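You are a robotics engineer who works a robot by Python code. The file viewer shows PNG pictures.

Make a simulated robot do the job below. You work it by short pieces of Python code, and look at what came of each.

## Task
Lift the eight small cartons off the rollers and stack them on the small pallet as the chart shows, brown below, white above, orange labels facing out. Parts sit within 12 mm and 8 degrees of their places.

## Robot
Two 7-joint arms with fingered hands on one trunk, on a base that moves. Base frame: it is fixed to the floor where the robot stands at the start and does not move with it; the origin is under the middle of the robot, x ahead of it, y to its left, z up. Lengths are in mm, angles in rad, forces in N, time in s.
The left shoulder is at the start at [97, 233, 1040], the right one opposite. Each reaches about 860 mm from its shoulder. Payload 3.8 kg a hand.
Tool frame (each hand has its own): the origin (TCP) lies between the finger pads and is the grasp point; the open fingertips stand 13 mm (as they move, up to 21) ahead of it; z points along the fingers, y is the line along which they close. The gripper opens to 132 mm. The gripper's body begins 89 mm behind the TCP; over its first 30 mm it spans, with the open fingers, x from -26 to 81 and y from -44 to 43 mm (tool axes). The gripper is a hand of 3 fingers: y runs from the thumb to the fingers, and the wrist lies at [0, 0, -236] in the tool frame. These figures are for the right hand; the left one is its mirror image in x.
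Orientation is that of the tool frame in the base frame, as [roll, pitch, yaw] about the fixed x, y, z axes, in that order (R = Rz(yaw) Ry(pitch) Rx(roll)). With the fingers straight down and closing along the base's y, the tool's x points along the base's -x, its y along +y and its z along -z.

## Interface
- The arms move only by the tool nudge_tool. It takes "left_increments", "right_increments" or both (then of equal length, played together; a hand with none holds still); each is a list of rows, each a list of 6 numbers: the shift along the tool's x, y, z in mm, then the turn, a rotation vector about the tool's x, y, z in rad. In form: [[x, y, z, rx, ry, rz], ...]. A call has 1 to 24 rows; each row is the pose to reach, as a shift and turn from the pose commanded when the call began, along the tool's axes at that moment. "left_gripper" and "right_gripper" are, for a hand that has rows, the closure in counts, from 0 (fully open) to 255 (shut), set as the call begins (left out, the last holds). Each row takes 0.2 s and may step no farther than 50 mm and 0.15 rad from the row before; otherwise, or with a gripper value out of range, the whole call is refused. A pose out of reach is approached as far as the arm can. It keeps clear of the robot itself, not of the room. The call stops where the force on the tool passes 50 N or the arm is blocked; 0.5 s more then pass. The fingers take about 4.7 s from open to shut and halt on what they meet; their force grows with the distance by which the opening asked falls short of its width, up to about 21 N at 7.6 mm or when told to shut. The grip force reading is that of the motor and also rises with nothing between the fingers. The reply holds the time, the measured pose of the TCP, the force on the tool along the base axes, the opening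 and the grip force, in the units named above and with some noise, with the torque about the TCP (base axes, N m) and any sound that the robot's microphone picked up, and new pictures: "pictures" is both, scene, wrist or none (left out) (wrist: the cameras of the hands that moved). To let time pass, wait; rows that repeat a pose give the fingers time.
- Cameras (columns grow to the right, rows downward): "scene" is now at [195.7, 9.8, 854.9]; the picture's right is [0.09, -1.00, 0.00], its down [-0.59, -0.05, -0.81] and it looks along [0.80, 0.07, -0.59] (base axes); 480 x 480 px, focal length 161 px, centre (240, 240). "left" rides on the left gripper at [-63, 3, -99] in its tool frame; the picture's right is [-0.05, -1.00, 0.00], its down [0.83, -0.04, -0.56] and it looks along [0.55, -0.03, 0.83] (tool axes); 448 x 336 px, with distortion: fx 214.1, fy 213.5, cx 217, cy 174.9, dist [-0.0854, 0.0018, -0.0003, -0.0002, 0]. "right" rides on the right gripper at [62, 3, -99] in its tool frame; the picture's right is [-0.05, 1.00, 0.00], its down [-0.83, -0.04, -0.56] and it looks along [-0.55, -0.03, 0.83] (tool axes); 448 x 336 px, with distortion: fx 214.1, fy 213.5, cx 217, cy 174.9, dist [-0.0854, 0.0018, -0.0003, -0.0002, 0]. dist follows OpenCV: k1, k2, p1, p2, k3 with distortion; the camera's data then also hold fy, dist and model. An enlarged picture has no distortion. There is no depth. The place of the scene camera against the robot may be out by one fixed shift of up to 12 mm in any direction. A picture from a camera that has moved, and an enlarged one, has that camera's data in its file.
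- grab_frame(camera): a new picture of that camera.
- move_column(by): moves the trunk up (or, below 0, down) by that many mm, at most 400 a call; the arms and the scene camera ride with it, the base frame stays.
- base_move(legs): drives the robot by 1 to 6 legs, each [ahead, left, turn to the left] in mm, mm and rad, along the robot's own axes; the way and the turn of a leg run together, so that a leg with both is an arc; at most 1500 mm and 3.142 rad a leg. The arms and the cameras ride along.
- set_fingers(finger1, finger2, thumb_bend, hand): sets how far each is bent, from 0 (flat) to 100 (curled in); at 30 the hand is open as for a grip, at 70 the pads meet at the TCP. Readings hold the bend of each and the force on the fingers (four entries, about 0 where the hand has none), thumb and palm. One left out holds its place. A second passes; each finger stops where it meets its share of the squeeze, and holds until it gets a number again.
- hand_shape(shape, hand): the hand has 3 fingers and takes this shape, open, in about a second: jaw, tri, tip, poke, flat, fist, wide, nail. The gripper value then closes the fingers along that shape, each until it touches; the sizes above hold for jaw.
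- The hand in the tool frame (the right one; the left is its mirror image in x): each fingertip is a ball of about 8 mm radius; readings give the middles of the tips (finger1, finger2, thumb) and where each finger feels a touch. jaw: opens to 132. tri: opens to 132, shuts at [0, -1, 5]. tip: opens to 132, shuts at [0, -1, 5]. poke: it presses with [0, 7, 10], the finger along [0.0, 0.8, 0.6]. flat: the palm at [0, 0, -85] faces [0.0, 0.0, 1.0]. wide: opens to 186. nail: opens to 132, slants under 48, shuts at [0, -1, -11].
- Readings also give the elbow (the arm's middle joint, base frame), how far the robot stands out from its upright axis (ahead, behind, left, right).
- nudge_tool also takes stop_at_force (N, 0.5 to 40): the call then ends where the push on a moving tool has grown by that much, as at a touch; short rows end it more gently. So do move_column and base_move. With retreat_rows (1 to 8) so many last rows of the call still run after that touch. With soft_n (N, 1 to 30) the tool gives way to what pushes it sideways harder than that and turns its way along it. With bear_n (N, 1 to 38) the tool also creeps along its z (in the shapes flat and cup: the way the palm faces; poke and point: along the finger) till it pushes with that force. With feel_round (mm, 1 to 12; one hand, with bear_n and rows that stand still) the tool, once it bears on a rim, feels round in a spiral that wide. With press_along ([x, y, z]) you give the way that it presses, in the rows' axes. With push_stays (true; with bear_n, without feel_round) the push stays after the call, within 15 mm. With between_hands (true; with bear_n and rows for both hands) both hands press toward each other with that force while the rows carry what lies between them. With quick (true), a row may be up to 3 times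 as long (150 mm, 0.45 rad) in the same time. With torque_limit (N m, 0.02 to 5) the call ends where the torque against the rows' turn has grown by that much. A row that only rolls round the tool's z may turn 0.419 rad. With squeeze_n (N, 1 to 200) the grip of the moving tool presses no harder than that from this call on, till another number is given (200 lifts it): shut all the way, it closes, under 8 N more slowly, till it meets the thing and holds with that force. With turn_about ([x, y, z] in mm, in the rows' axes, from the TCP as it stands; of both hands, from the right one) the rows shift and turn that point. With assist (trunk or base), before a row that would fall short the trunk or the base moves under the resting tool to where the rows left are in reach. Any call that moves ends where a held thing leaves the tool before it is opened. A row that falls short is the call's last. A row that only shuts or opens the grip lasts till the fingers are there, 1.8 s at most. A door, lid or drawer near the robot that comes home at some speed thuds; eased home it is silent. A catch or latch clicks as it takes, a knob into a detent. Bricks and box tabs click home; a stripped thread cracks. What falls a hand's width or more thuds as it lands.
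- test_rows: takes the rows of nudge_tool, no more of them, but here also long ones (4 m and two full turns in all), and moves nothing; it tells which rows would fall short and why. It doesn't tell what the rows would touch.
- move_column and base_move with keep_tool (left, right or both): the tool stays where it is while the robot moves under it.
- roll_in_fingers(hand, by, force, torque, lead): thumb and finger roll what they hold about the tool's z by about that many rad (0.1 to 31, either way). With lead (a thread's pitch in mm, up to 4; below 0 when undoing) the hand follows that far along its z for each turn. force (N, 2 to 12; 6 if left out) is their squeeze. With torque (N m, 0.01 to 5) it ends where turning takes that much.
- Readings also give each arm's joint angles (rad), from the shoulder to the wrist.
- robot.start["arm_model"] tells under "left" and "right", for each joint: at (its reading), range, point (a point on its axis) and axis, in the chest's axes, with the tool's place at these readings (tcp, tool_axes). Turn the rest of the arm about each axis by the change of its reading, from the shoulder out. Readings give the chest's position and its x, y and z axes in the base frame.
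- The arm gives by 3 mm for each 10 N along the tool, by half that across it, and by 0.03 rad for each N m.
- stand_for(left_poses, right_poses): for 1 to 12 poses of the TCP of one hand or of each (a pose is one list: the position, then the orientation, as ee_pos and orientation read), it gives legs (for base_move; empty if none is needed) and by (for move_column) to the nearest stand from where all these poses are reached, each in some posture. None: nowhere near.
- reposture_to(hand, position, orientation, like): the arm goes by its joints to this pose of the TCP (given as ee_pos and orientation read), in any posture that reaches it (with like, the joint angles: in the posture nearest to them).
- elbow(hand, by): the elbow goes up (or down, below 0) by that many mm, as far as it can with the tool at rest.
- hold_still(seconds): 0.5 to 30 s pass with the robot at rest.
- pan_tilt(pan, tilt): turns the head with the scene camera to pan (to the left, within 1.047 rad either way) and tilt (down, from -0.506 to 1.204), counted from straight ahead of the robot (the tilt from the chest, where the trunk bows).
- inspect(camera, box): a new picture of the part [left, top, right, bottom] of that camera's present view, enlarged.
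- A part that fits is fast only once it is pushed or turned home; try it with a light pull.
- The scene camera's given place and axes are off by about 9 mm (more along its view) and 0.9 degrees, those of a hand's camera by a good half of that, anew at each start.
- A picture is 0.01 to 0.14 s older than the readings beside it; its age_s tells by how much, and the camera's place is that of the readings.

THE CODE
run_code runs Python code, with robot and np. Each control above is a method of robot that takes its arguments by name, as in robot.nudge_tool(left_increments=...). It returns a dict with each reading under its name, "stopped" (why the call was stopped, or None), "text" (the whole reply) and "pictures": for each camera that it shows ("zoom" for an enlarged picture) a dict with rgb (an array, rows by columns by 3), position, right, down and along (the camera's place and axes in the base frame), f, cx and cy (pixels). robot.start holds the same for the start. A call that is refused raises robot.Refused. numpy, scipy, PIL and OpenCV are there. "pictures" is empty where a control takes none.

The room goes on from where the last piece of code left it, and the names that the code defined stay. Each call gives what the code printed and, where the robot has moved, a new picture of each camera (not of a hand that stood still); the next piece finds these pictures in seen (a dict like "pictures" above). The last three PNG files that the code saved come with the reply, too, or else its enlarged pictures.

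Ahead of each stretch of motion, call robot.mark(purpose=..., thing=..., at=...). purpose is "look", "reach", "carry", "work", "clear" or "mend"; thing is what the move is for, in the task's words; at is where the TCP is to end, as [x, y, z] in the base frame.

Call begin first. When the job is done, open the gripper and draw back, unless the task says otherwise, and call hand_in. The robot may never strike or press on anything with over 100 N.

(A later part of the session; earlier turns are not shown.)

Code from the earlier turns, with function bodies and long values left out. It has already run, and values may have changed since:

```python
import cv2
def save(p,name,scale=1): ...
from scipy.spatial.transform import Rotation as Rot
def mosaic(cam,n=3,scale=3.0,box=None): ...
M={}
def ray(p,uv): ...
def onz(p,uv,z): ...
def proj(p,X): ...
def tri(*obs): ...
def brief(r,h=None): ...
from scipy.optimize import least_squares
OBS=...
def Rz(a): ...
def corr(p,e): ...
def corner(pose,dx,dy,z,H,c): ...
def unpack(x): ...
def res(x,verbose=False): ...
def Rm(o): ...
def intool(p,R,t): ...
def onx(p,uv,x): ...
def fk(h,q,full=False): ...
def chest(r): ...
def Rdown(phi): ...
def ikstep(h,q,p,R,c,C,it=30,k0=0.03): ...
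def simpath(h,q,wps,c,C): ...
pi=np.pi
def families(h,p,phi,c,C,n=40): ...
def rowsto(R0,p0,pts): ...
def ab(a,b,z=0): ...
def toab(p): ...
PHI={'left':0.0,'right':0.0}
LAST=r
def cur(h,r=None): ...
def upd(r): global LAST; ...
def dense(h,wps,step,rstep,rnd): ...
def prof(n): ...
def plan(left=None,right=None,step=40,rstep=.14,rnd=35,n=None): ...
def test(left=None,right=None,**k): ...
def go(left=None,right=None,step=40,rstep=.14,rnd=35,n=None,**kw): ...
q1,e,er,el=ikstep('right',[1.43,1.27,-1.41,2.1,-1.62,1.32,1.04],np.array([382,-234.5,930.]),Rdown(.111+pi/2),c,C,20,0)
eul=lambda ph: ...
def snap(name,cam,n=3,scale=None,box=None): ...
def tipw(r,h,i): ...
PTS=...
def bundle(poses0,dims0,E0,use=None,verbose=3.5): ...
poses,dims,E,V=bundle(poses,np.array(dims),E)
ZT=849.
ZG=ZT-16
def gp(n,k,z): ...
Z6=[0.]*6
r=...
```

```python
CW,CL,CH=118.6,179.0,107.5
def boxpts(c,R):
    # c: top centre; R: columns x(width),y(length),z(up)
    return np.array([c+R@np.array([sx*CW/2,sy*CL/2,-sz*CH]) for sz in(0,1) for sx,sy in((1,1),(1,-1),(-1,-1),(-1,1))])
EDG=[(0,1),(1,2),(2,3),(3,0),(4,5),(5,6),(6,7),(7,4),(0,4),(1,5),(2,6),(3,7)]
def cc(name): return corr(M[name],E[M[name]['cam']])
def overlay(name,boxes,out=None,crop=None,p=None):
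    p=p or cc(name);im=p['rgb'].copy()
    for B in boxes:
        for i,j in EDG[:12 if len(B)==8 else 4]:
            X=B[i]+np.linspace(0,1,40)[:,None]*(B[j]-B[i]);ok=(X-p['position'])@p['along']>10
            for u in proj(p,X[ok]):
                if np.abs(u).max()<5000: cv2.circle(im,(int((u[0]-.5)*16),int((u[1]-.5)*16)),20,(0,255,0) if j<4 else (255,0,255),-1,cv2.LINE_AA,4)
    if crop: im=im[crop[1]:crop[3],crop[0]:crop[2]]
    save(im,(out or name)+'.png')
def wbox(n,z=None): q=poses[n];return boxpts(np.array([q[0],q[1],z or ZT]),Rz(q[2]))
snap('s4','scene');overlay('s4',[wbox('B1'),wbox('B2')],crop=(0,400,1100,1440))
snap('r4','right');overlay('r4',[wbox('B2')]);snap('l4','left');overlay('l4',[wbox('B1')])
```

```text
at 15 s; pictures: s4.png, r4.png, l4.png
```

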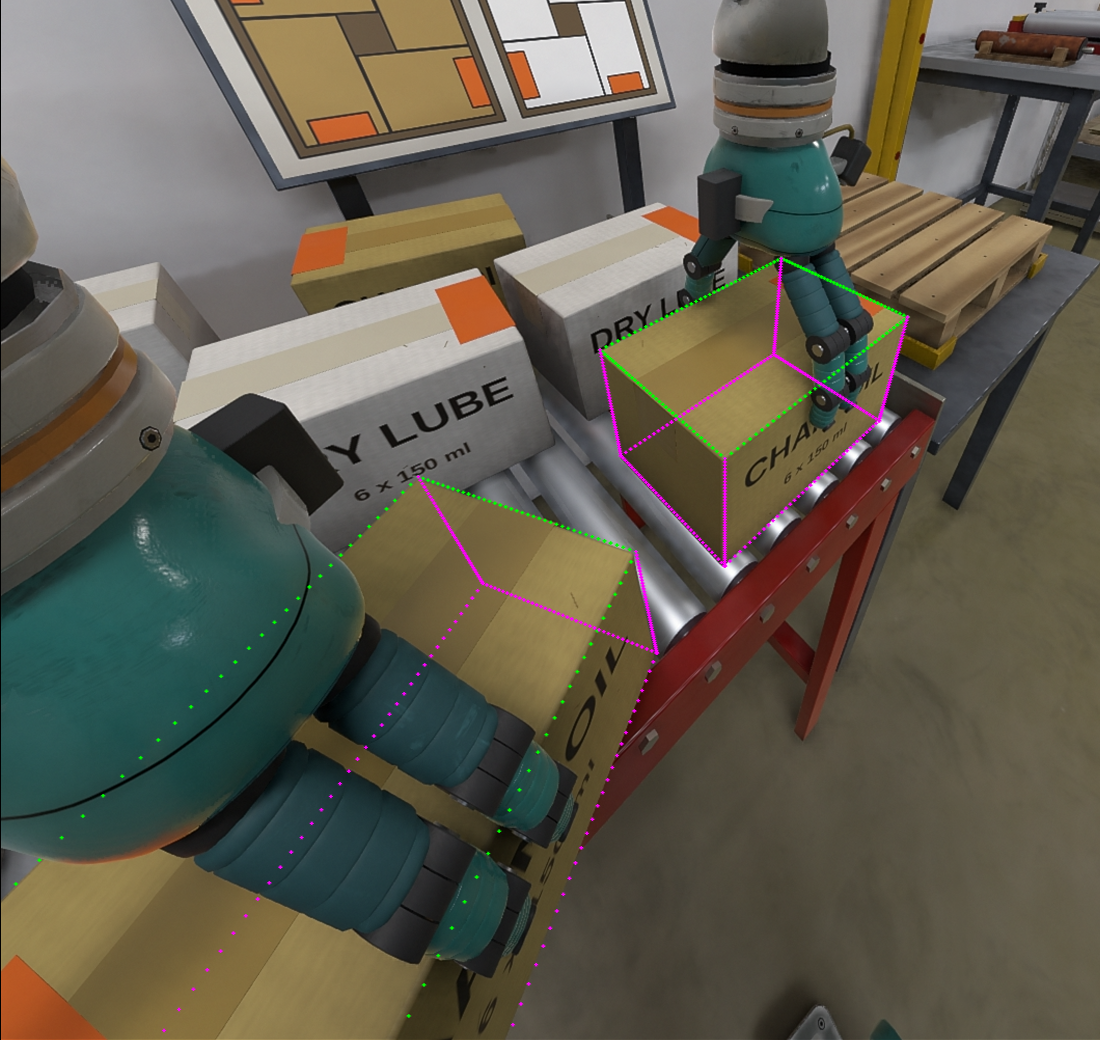

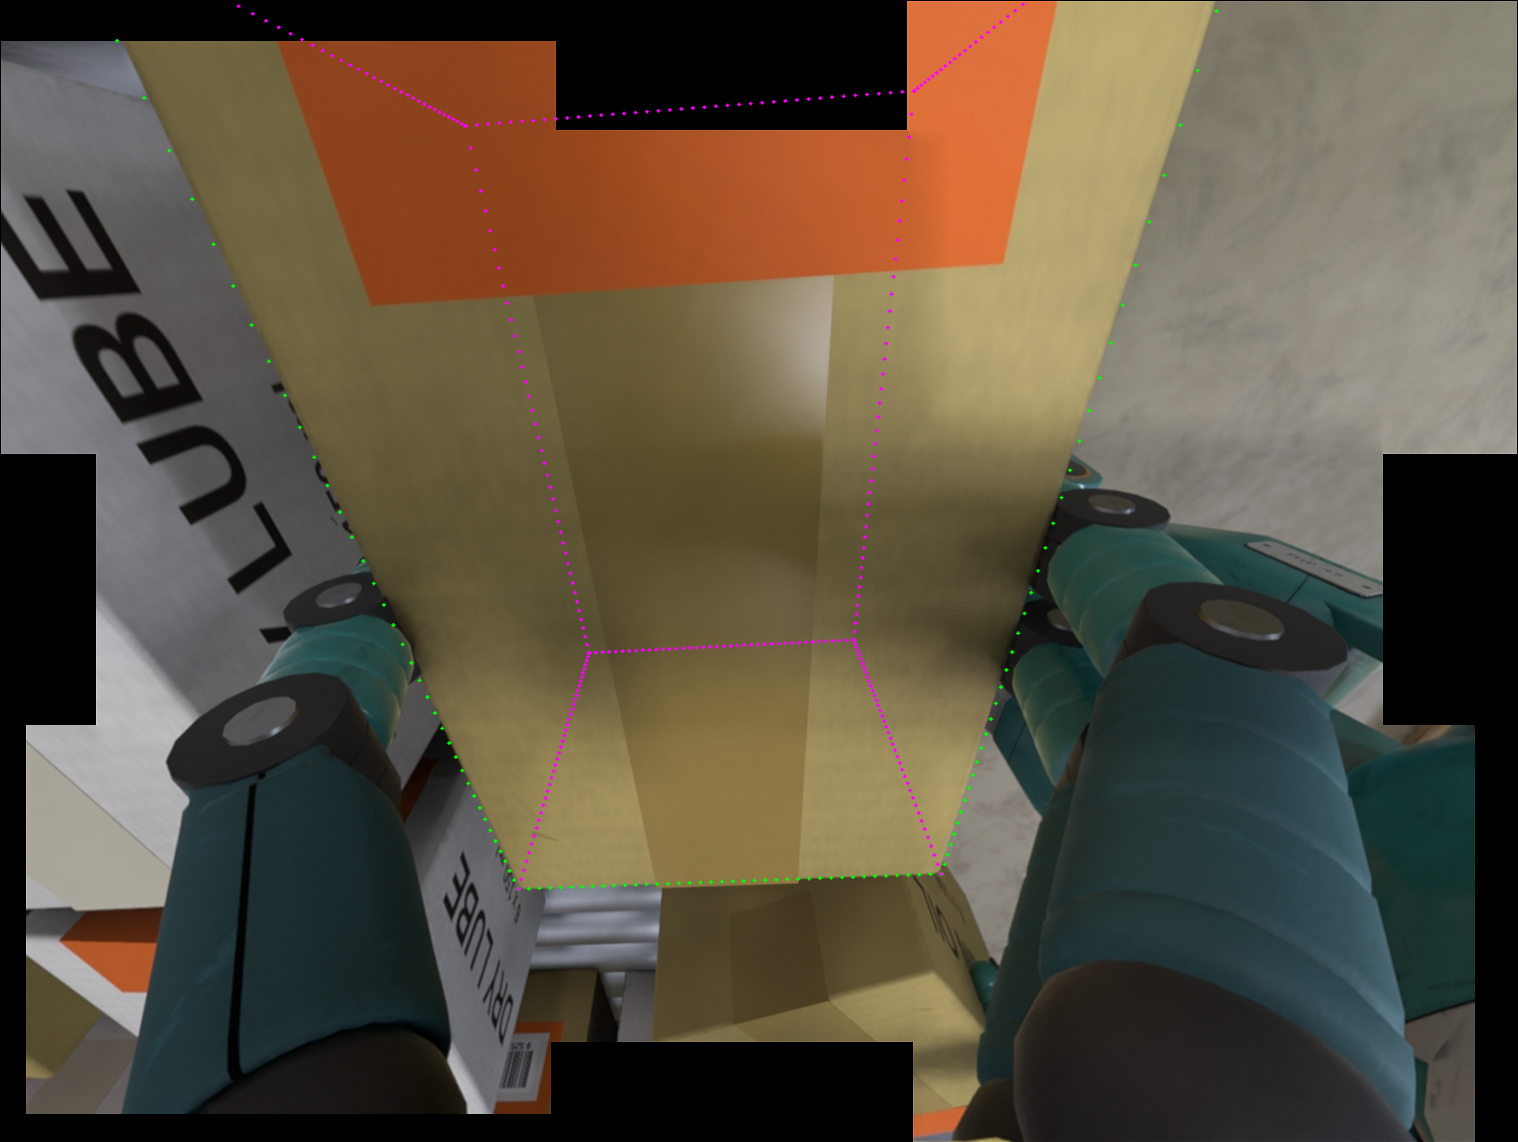

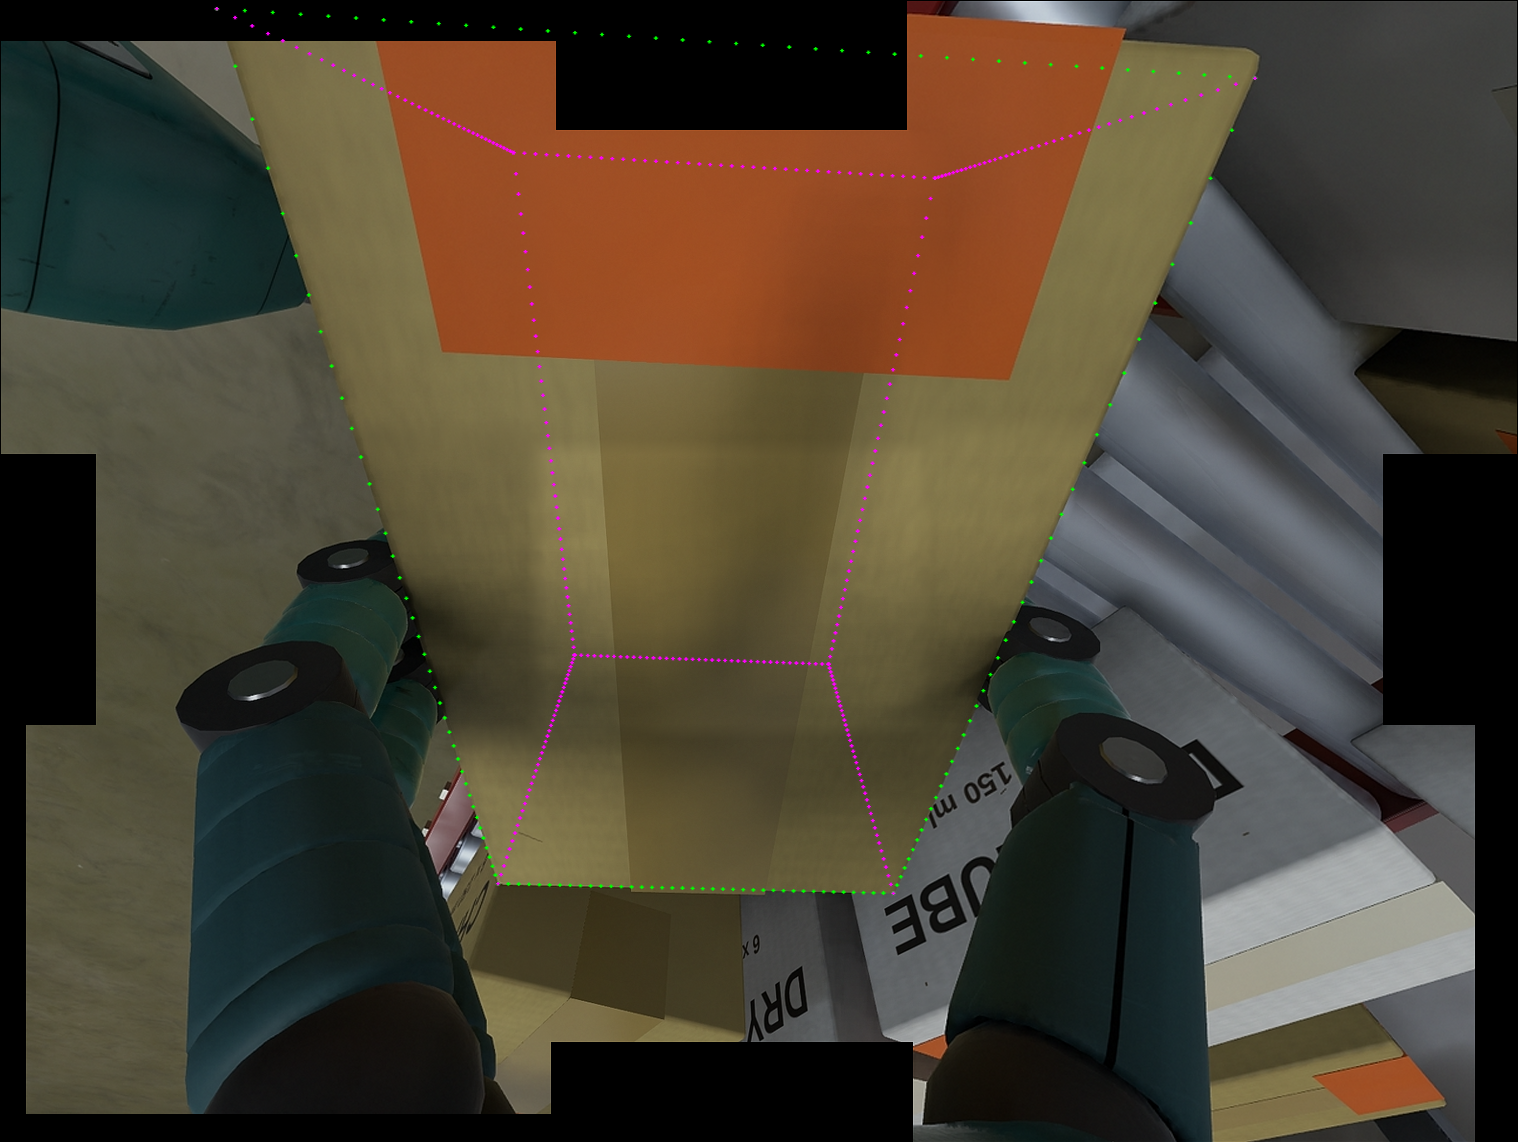

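```python
OBS['l4']={'B1':dict(FL=(1261,52),FR=(896,894),NR=(498,884))}
OBS['r4']={'B2':dict(FL=(520,890),NL=(941,876))}
robot.mark(purpose="carry",thing="two brown cartons to the small pallet",at=[637,-748,834])
r=go(left=[[294.4,11.6,852,2.175],[335,14,885,2.05]],right=[[380.4,-236.8,885,1.68]],step=15,rnd=10);brief(r)
for h in PHI: print(r[h+'_touch'],r[h+'_fingertips'])
def held(h,off=(0,0,-16),rv=(0,0,0),r=None):
    r=r or LAST;R=Rm(r[h+'_orientation']);p=np.array(r[h+'_ee_pos'])
    Rc=R@Rot.from_rotvec(rv).as_matrix()@np.array([[0,1.,0],[1,0,0],[0,0,-1]])
    return boxpts(p+R@np.array(off,float),Rc)
snap('s5','scene');overlay('s5',[held('left'),held('right',(0,0,-14))],crop=(0,300,1100,1340))
```

```text
time 17.7; stopped None; robot x, y, heading [1.9, 1.6, 0.003]; chest position [-15.5, -0.0, 1181.9]; trunk travel left (down, up) [-479.0, 2.0]; 
left {'ee_pos': [336.2, 13.1, 885.1], 'orientation': [3.139, -0.002, -1.092], 'force': [0.2, 0.4, -10.5], 'torque': [-0.02, -0.03, -0.01], 'opening': 117.3, 'finger_force': 20.5, 'finger forces': [11.6, 11.5, 0.1, 0.1, 22.6, 0.0], 'joint angles': [1.649, 0.632, -1.546, 1.995, -1.649, 1.297, 2.183], 'elbow': [345.7, 304.2, 1203.9]}
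right {'ee_pos': [379.4, -236.2, 883.0], 'orientation': [3.141, 0.001, -1.461], 'force': [0.3, -0.3, -10.5], 'torque': [0.02, 0.02, -0.03], 'opening': 120.1, 'finger_force': 20.6, 'finger forces': [11.5, 11.5, 0.0, 0.1, 21.8, 0.0], 'joint angles': [1.34, 1.255, -1.372, 2.1, -1.674, 1.318, 1.037], 'elbow': [234.6, -485.9, 1196.2]}
  >> left joints allow a turn about the tool's z of: [5.061, -0.873]
  >> right joints allow a turn about the tool's z of: [1.92, -4.014]
[[-11.7, 60.3, 4.8], [11.9, 59.4, 4.7], [-0.1, -57.9, -16.5]] [[-11.7, 65.3, 5.6], [11.7, 65.1, 6.1], [-0.2, -64.2, 4.6]]
[[11.6, 58.5, 6.0], [-11.9, 57.6, 6.1], [0.5, -60.3, -16.2]] [[11.7, 64.2, 5.3], [-11.9, 64.0, 5.7], [-0.3, -69.6, 5.8]]
at 18 s; pictures: scene, right, left, s5.png
```

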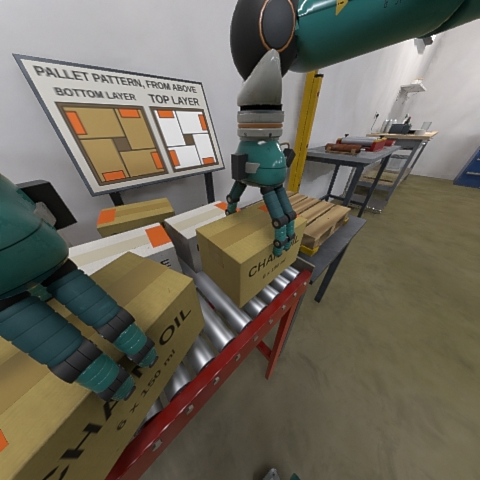

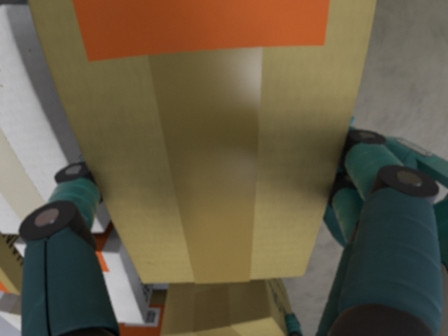

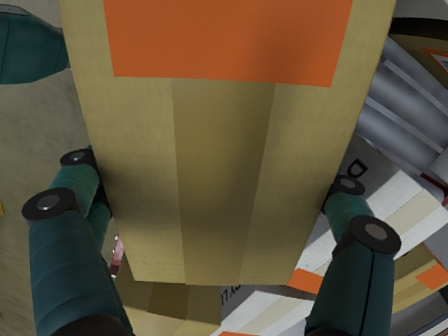

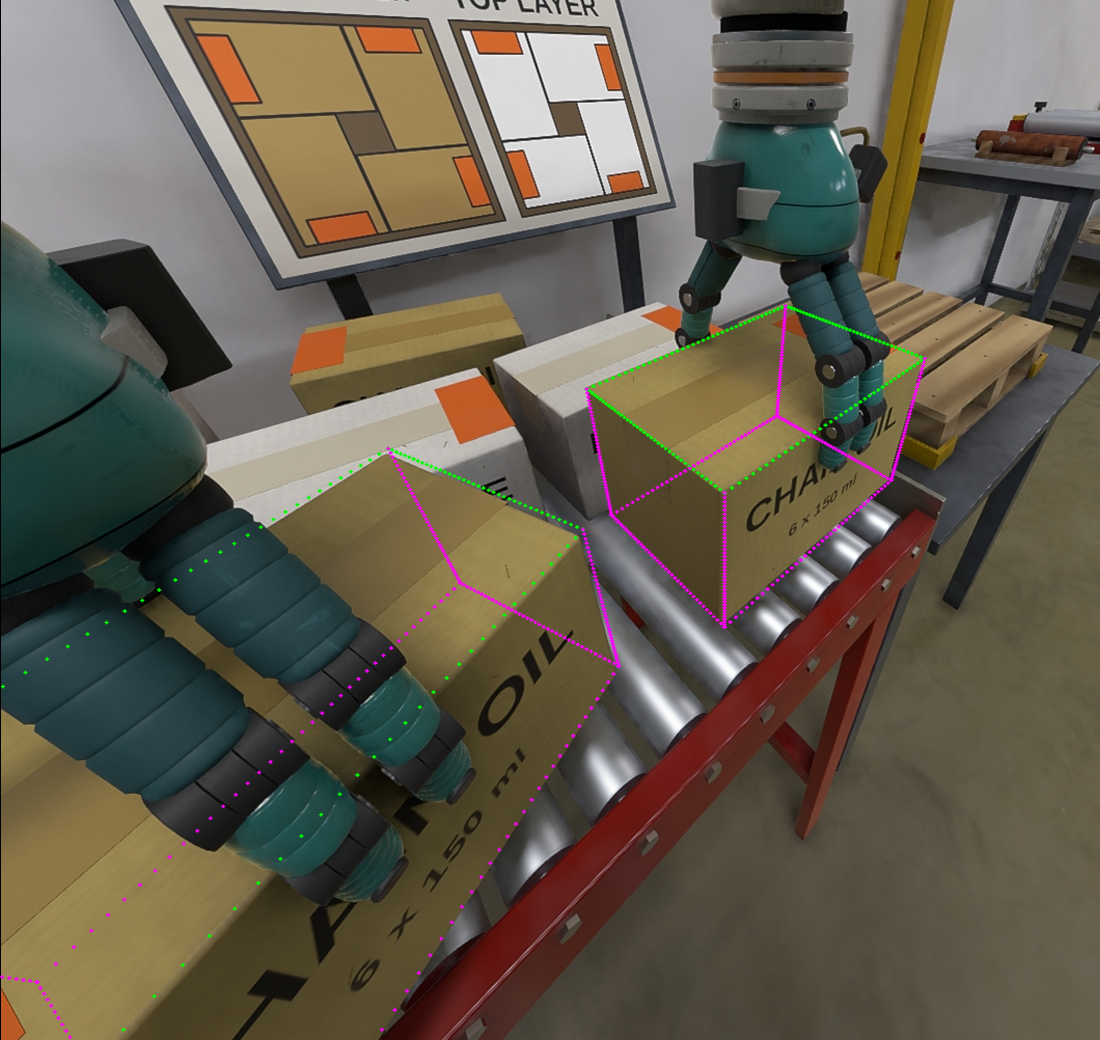

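```python
TH=0.109
def walk(a,b,dh=0):
    x,y,h=LAST['robot x, y, heading'];T=ab(a,b);th=TH+dh-h
    v=Rz(-h-th/2)@np.array([T[0]-x,T[1]-y,0])/np.sinc(th/2/pi)
    for k in PHI: PHI[k]+=th
    r=upd(robot.base_move(legs=[[float(v[0]),float(v[1]),float(th)]]));print('aim',T[:2],TH+dh);return r
r=go(left=[[350,25,958,1.95],[540,110,975,pi/2]],right=[[380,-237,958,1.68],[514,-121,975,pi]],step=30,rnd=20);brief(r)
if not r['stopped'] and r['left_force'][2]<-8 and r['right_force'][2]<-8:
    r=walk(40,-690);brief(r)
    r=upd(robot.pan_tilt(pan=0,tilt=0.6))
    snap('r6','right');snap('l6','left');snap('s6','scene')
```

```text
time 21.4; stopped None; robot x, y, heading [1.9, 1.6, 0.003]; chest position [-14.5, 0.3, 1181.9]; trunk travel left (down, up) [-479.0, 2.0]; 
left {'ee_pos': [538.5, 109.9, 975.7], 'orientation': [-3.135, -0.001, -1.571], 'force': [0.0, 0.3, -10.4], 'torque': [0.0, 0.01, 0.0], 'opening': 117.3, 'finger_force': 20.9, 'finger forces': [11.4, 11.5, 0.0, 0.1, 22.4, 0.0], 'joint angles': [1.714, 0.749, -1.429, 1.332, -1.421, 1.475, 0.927], 'elbow': [336.8, 330.9, 1235.0]}
right {'ee_pos': [514.5, -121.2, 974.8], 'orientation': [3.139, 0.001, 0.003], 'force': [-0.3, 0.9, -10.6], 'torque': [-0.05, 0.05, 0.01], 'opening': 118.6, 'finger_force': 21.0, 'finger forces': [11.4, 11.4, 0.0, 0.0, 21.6, 0.0], 'joint angles': [1.621, 0.803, -1.293, 1.468, -1.506, 1.553, -0.572], 'elbow': [329.3, -354.4, 1215.1]}
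  >> left joints allow a turn about the tool's z of: [3.84, -2.094]
  >> right joints allow a turn about the tool's z of: [3.491, -2.443]
aim [ 114.824 -681.554] 0.109
time 28.2; stopped stopped in leg 1: the robot was blocked (the scanner: something stands in the base's way); the commanded pose is now the measured one; robot x, y, heading [27.6, -225.4, 0.032]; chest position [15.0, -223.5, 1180.3]; trunk travel left (down, up) [-479.0, 3.0]; 
left {'ee_pos': [562.9, -94.7, 974.2], 'orientation': [-3.137, 0.002, -1.537], 'force': [-0.2, 0.6, -10.9], 'torque': [0.0, -0.02, 0.02], 'opening': 117.3, 'finger_force': 20.6, 'finger forces': [11.4, 11.4, 0.0, 0.0, 22.3, 0.1], 'joint angles': [1.712, 0.745, -1.429, 1.328, -1.421, 1.473, 0.927], 'elbow': [350.5, 119.3, 1233.4]}
right {'ee_pos': [546.9, -327.1, 973.3], 'orientation': [3.139, 0.003, 0.036], 'force': [-0.4, 0.6, -10.6], 'torque': [-0.03, 0.01, 0.01], 'opening': 117.9, 'finger_force': 20.8, 'finger forces': [11.0, 11.1, 0.0, 0.0, 21.0, 0.0], 'joint angles': [1.62, 0.803, -1.295, 1.468, -1.506, 1.553, -0.571], 'elbow': [367.7, -567.7, 1214.8]}
  >> stops so far: 1
  >> stopped in leg 1: the robot was blocked (the scanner: something stands in the base's way); the commanded pose is now the measured one
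at 30 s; pictures: scene, right, left, r6.png, l6.png, s6.png
```

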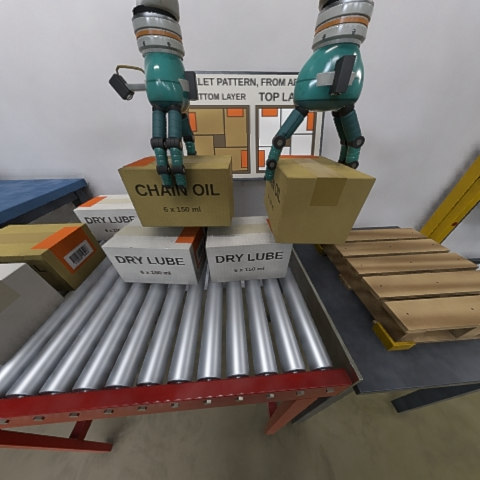

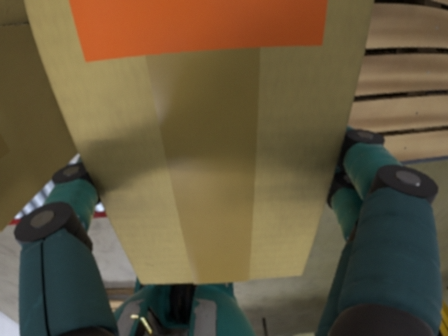

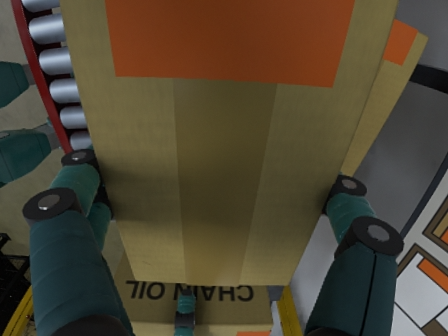

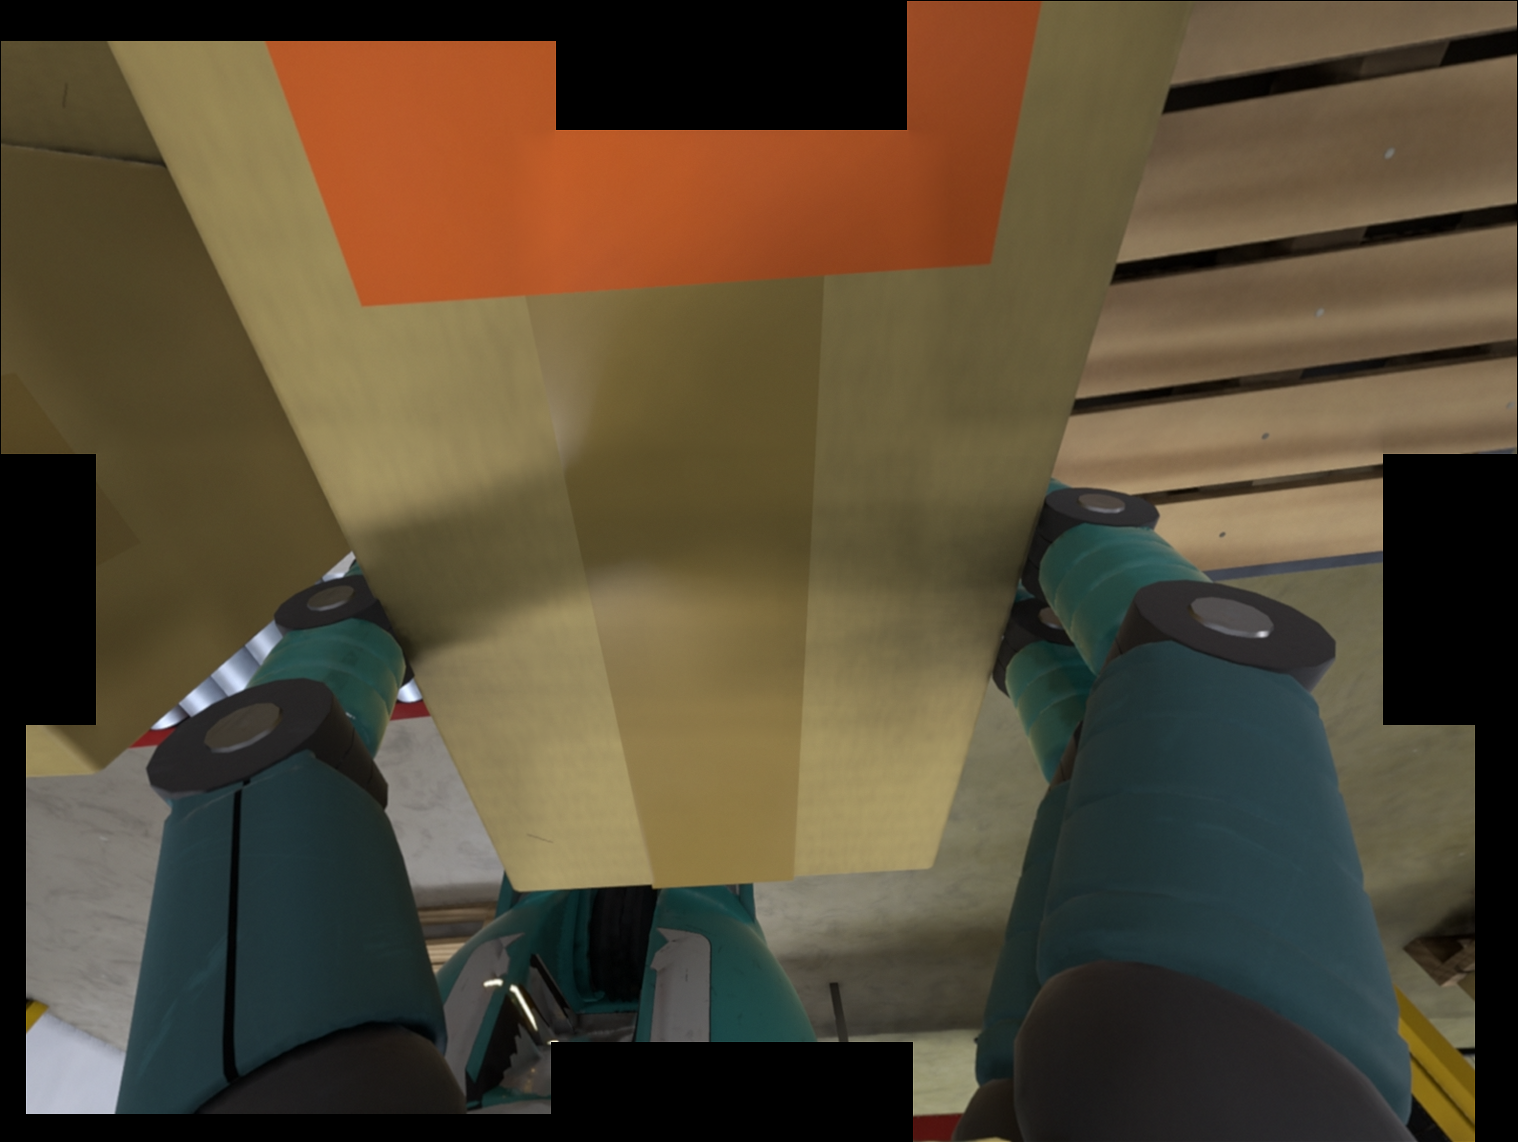

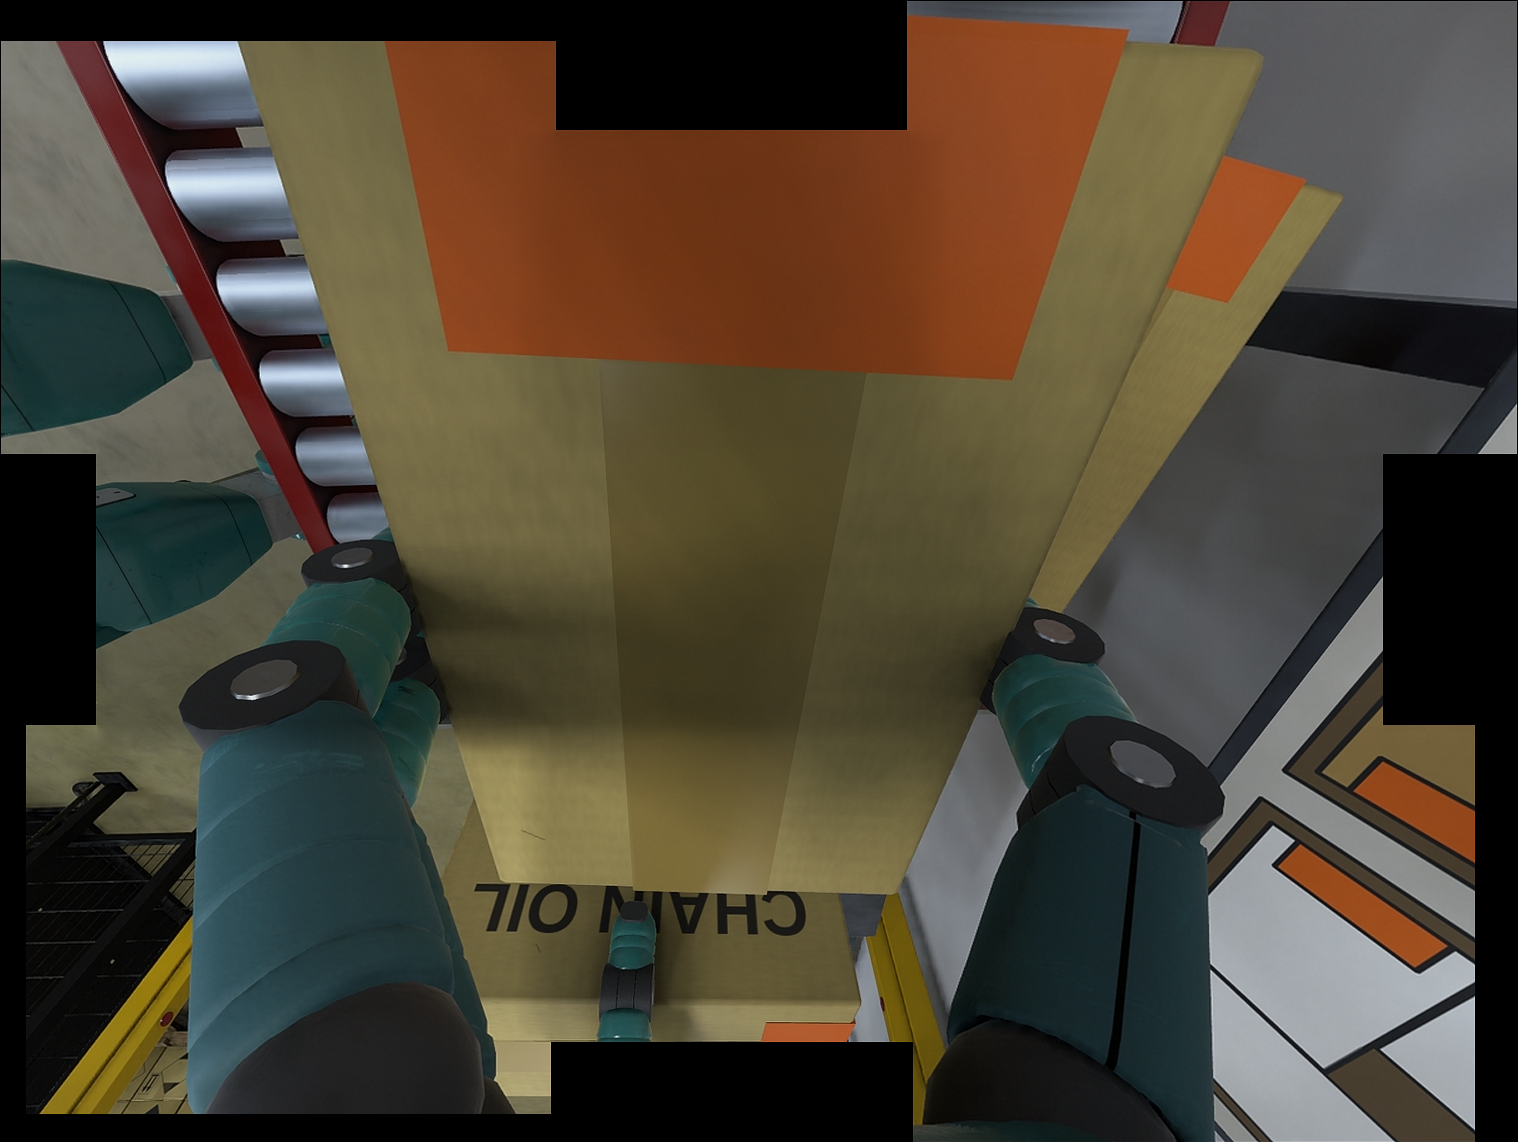

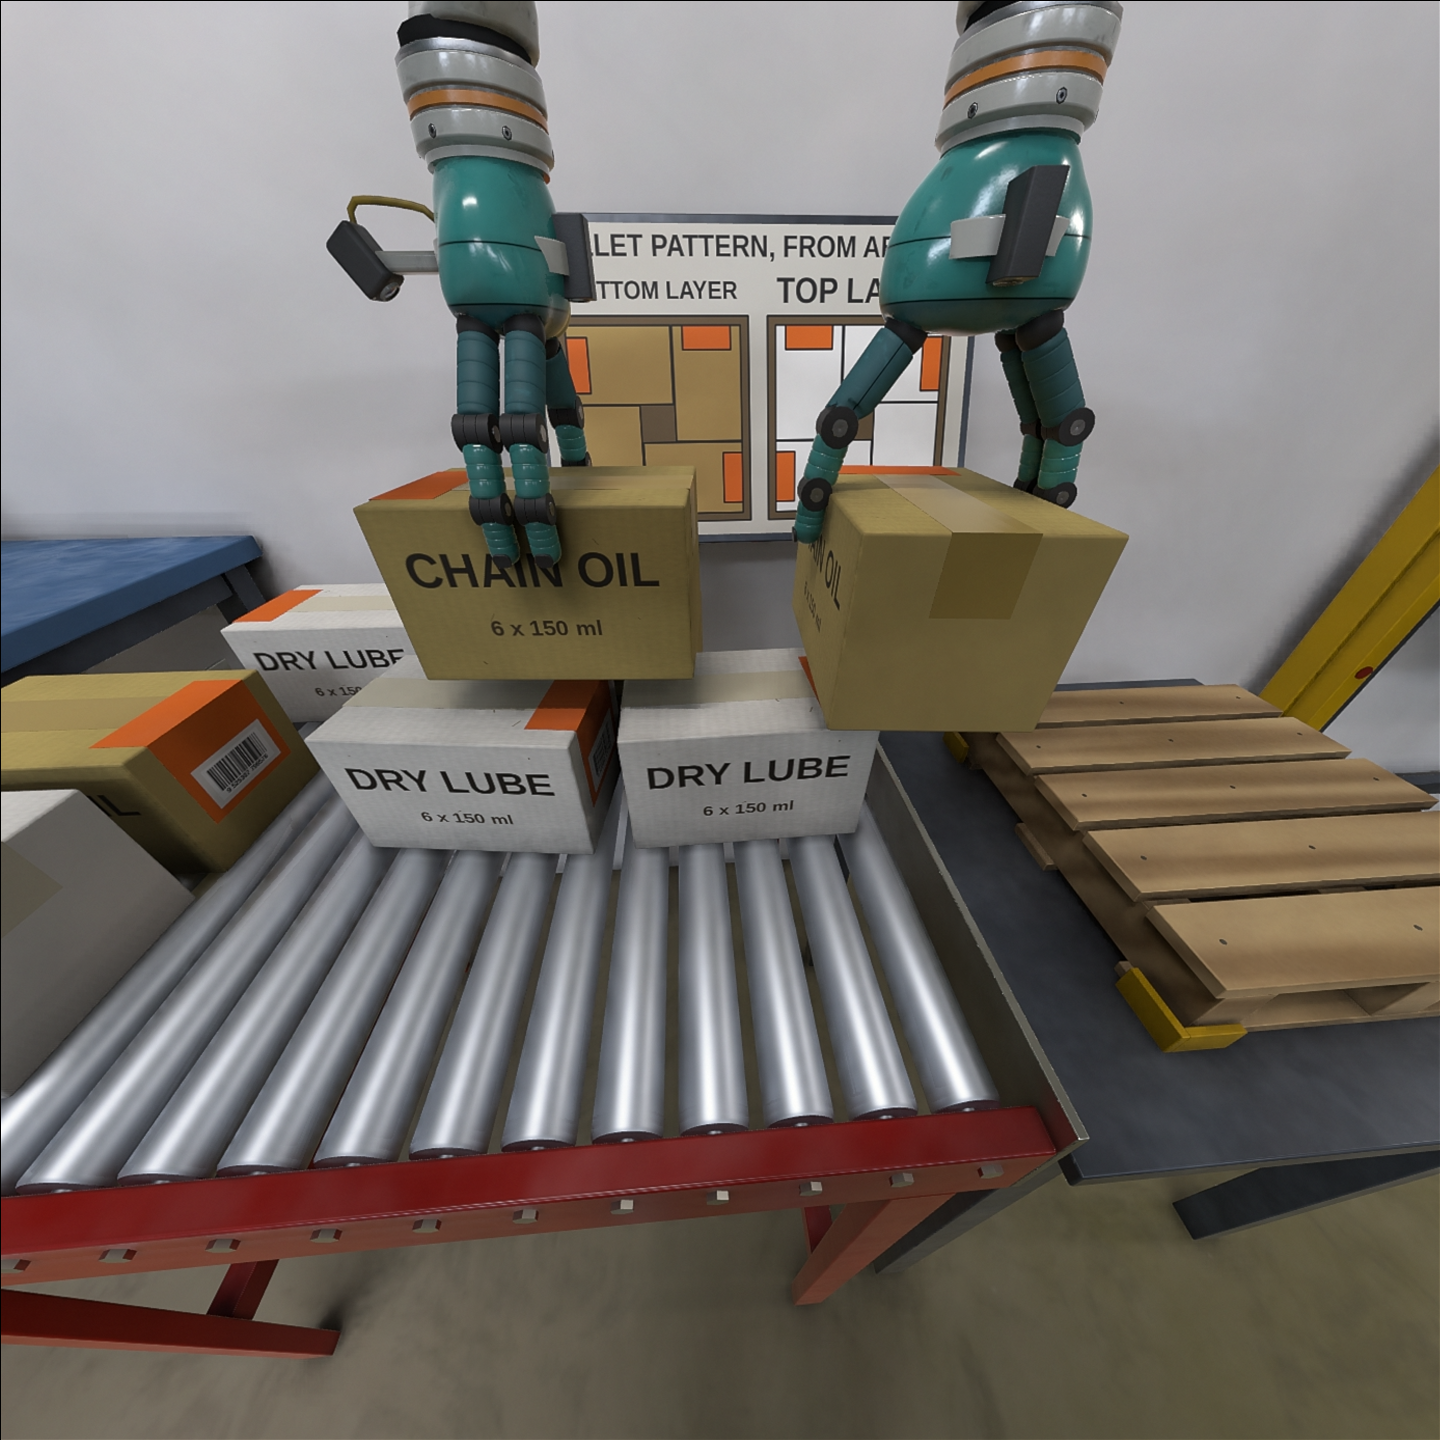

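```python
print(LAST['text'][-500:])
print('knee disc',tri(('r3c',(1010,435)),('r1c',(1037,12))))
p=cc('s6')
for uv in [(797,1305),(818,1302),(877,1273),(332,1357),(1195,1239),(1172,1203)]: print(toab(onz(p,uv,0)))
print('post',toab(onz(M['l1c'],(1185,690),0)),'cage',toab(onz(cc('l6'),(110,785),0)),'strip',toab(onz(cc('r6'),(836,985),0)))
for a,b in [(688,-151),(717,116),(800,-30),(900,-30),(1000,-30),(800,-720),(900,-720),(900,-560)]:
    t=robot.stand_for(right_poses=[[float(x) for x in ab(a,b,833)]+eul(TH+pi/2)]);print(a,b,t['text'])
z=robot.inspect(camera='scene',box=[160,340,480,480])
```

```text
[0.3, -70.5, 5.1]]
right_touch: [[11.7, 58.0, 5.1], [-11.5, 58.6, 6.0], [0.5, -60.4, -17.0]]
right_joint angles: [1.62, 0.803, -1.295, 1.468, -1.506, 1.553, -0.571]
right_elbow: [367.7, -567.7, 1214.8]
trunk travel left (down, up): [-479.0, 3.0]
robot x, y, heading: [27.6, -225.4, 0.032]
stands out: [618.0, 280.0, 402.0, 422.0]
chest position: [15.0, -223.6, 1180.3]
chest axes: [[0.99, 0.0332, -0.1372], [-0.0335, 0.9994, 0.0], [0.1372, 0.0046, 0.9905]]
head pan, tilt: [0.0, 0.6]
stops so far: 1
knee disc (array([ 209.112, -173.585,  787.334]), [68.6, 68.6])
[ 265.616 -346.36     0.   ]
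[ 266.217 -375.965    0.   ]
[ 286.557 -466.407    0.   ]
[264.995 272.324   0.   ]
[ 286.341 -948.015    0.   ]
[ 324.87  -945.436    0.   ]
post [ -757.49 -1460.19     0.  ] cage [-1347.165 -1409.715     0.   ] strip [-2243.826  -599.332     0.   ]
688 -151 legs: [[75.0, 150.0, 0.0], [0.0, 0.0, 0.262]]
by: -100.0
717 116 legs: [[75.0, 150.0, 0.0], [0.0, 0.0, 1.047]]
by: -100.0
800 -30 legs: [[75.0, 150.0, 0.0], [0.0, 0.0, 1.047]]
by: -100.0
900 -30 legs: [[75.0, 225.0, 0.0], [0.0, 0.0, 1.047]]
by: -100.0
1000 -30 legs: None
by: None
800 -720 legs: [[75.0, -525.0, 0.0], [0.0, 0.0, 1.047]]
by: -100.0
900 -720 legs: [[600.0, -975.0, 0.0], [0.0, 0.0, 1.571]]
by: -100.0
900 -560 legs: None
by: None
at 30 s; pictures: scene, 197_zoom.png
```

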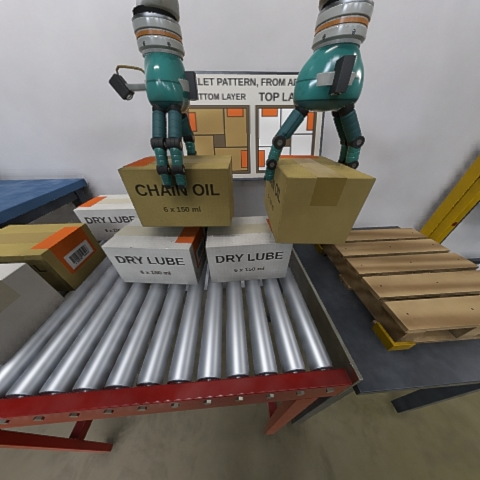

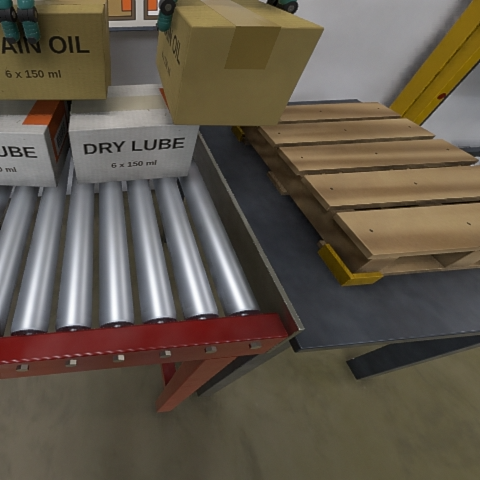

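```python
LEGS=np.array([[265,-346],[265,-376],[286,-466],[286,-500],[286,-948],[265,272],[265,302]],float)
def walk(*wps,dry=False):
    x,y,h=LAST['robot x, y, heading'];legs=[];h0=h
    for a,b,dh in wps:
        T=ab(a,b);th=TH+dh-h
        v=Rz(-h-th/2)@np.array([T[0]-x,T[1]-y,0])/np.sinc(th/2/pi)
        pts=[toab(np.array([x,y,0])+Rz(h+th*t/2)@v*t*np.sinc(th*t/2/pi))[:2] for t in np.linspace(.1,1,30)]
        print('leg',np.round(v[:2]),round(th,3),'min leg dist %.0f'%min(np.linalg.norm(LEGS-q,axis=1).min() for q in pts))
        legs.append([float(v[0]),float(v[1]),float(th)]);x,y,h=T[0],T[1],TH+dh
    if dry: return
    for k in PHI: PHI[k]+=h-h0
    r=upd(robot.base_move(legs=legs));q=r['robot x, y, heading'];print('landed ab',toab([q[0],q[1],0])[:2],q[2]-TH);return r
r=walk((-55,-315,0),(20,-700,0));brief(r)
snap('r7','right');snap('l7','left');snap('s7','scene')
```

```text
leg [-55. -90.] 0.077 min leg dist 290
leg [  75. -385.] 0.0 min leg dist 299
landed ab [  23.426 -695.073] 0.0040000000000000036
time 34.5; stopped None; robot x, y, heading [98.9, -688.4, 0.113]; chest position [82.3, -694.1, 1180.6]; trunk travel left (down, up) [-479.0, 3.0]; 
left {'ee_pos': [620.6, -521.5, 974.7], 'orientation': [-3.138, 0.0, -1.458], 'force': [0.9, -0.5, -10.3], 'torque': [0.02, 0.01, -0.03], 'opening': 116.4, 'finger_force': 21.1, 'finger forces': [11.1, 11.2, 0.1, 0.1, 21.6, 0.0], 'joint angles': [1.712, 0.745, -1.429, 1.328, -1.421, 1.473, 0.927], 'elbow': [394.1, -327.0, 1233.0]}
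right {'ee_pos': [621.7, -754.4, 975.1], 'orientation': [3.138, 0.002, 0.113], 'force': [0.2, -0.4, -10.9], 'torque': [-0.02, 0.03, -0.01], 'opening': 117.8, 'finger_force': 21.2, 'finger forces': [11.2, 11.2, 0.0, 0.0, 21.1, 0.0], 'joint angles': [1.62, 0.803, -1.293, 1.468, -1.506, 1.553, -0.571], 'elbow': [461.1, -1005.6, 1217.3]}
  >> stops so far: 1
at 34 s; pictures: scene, right, left, r7.png, l7.png, s7.png
```

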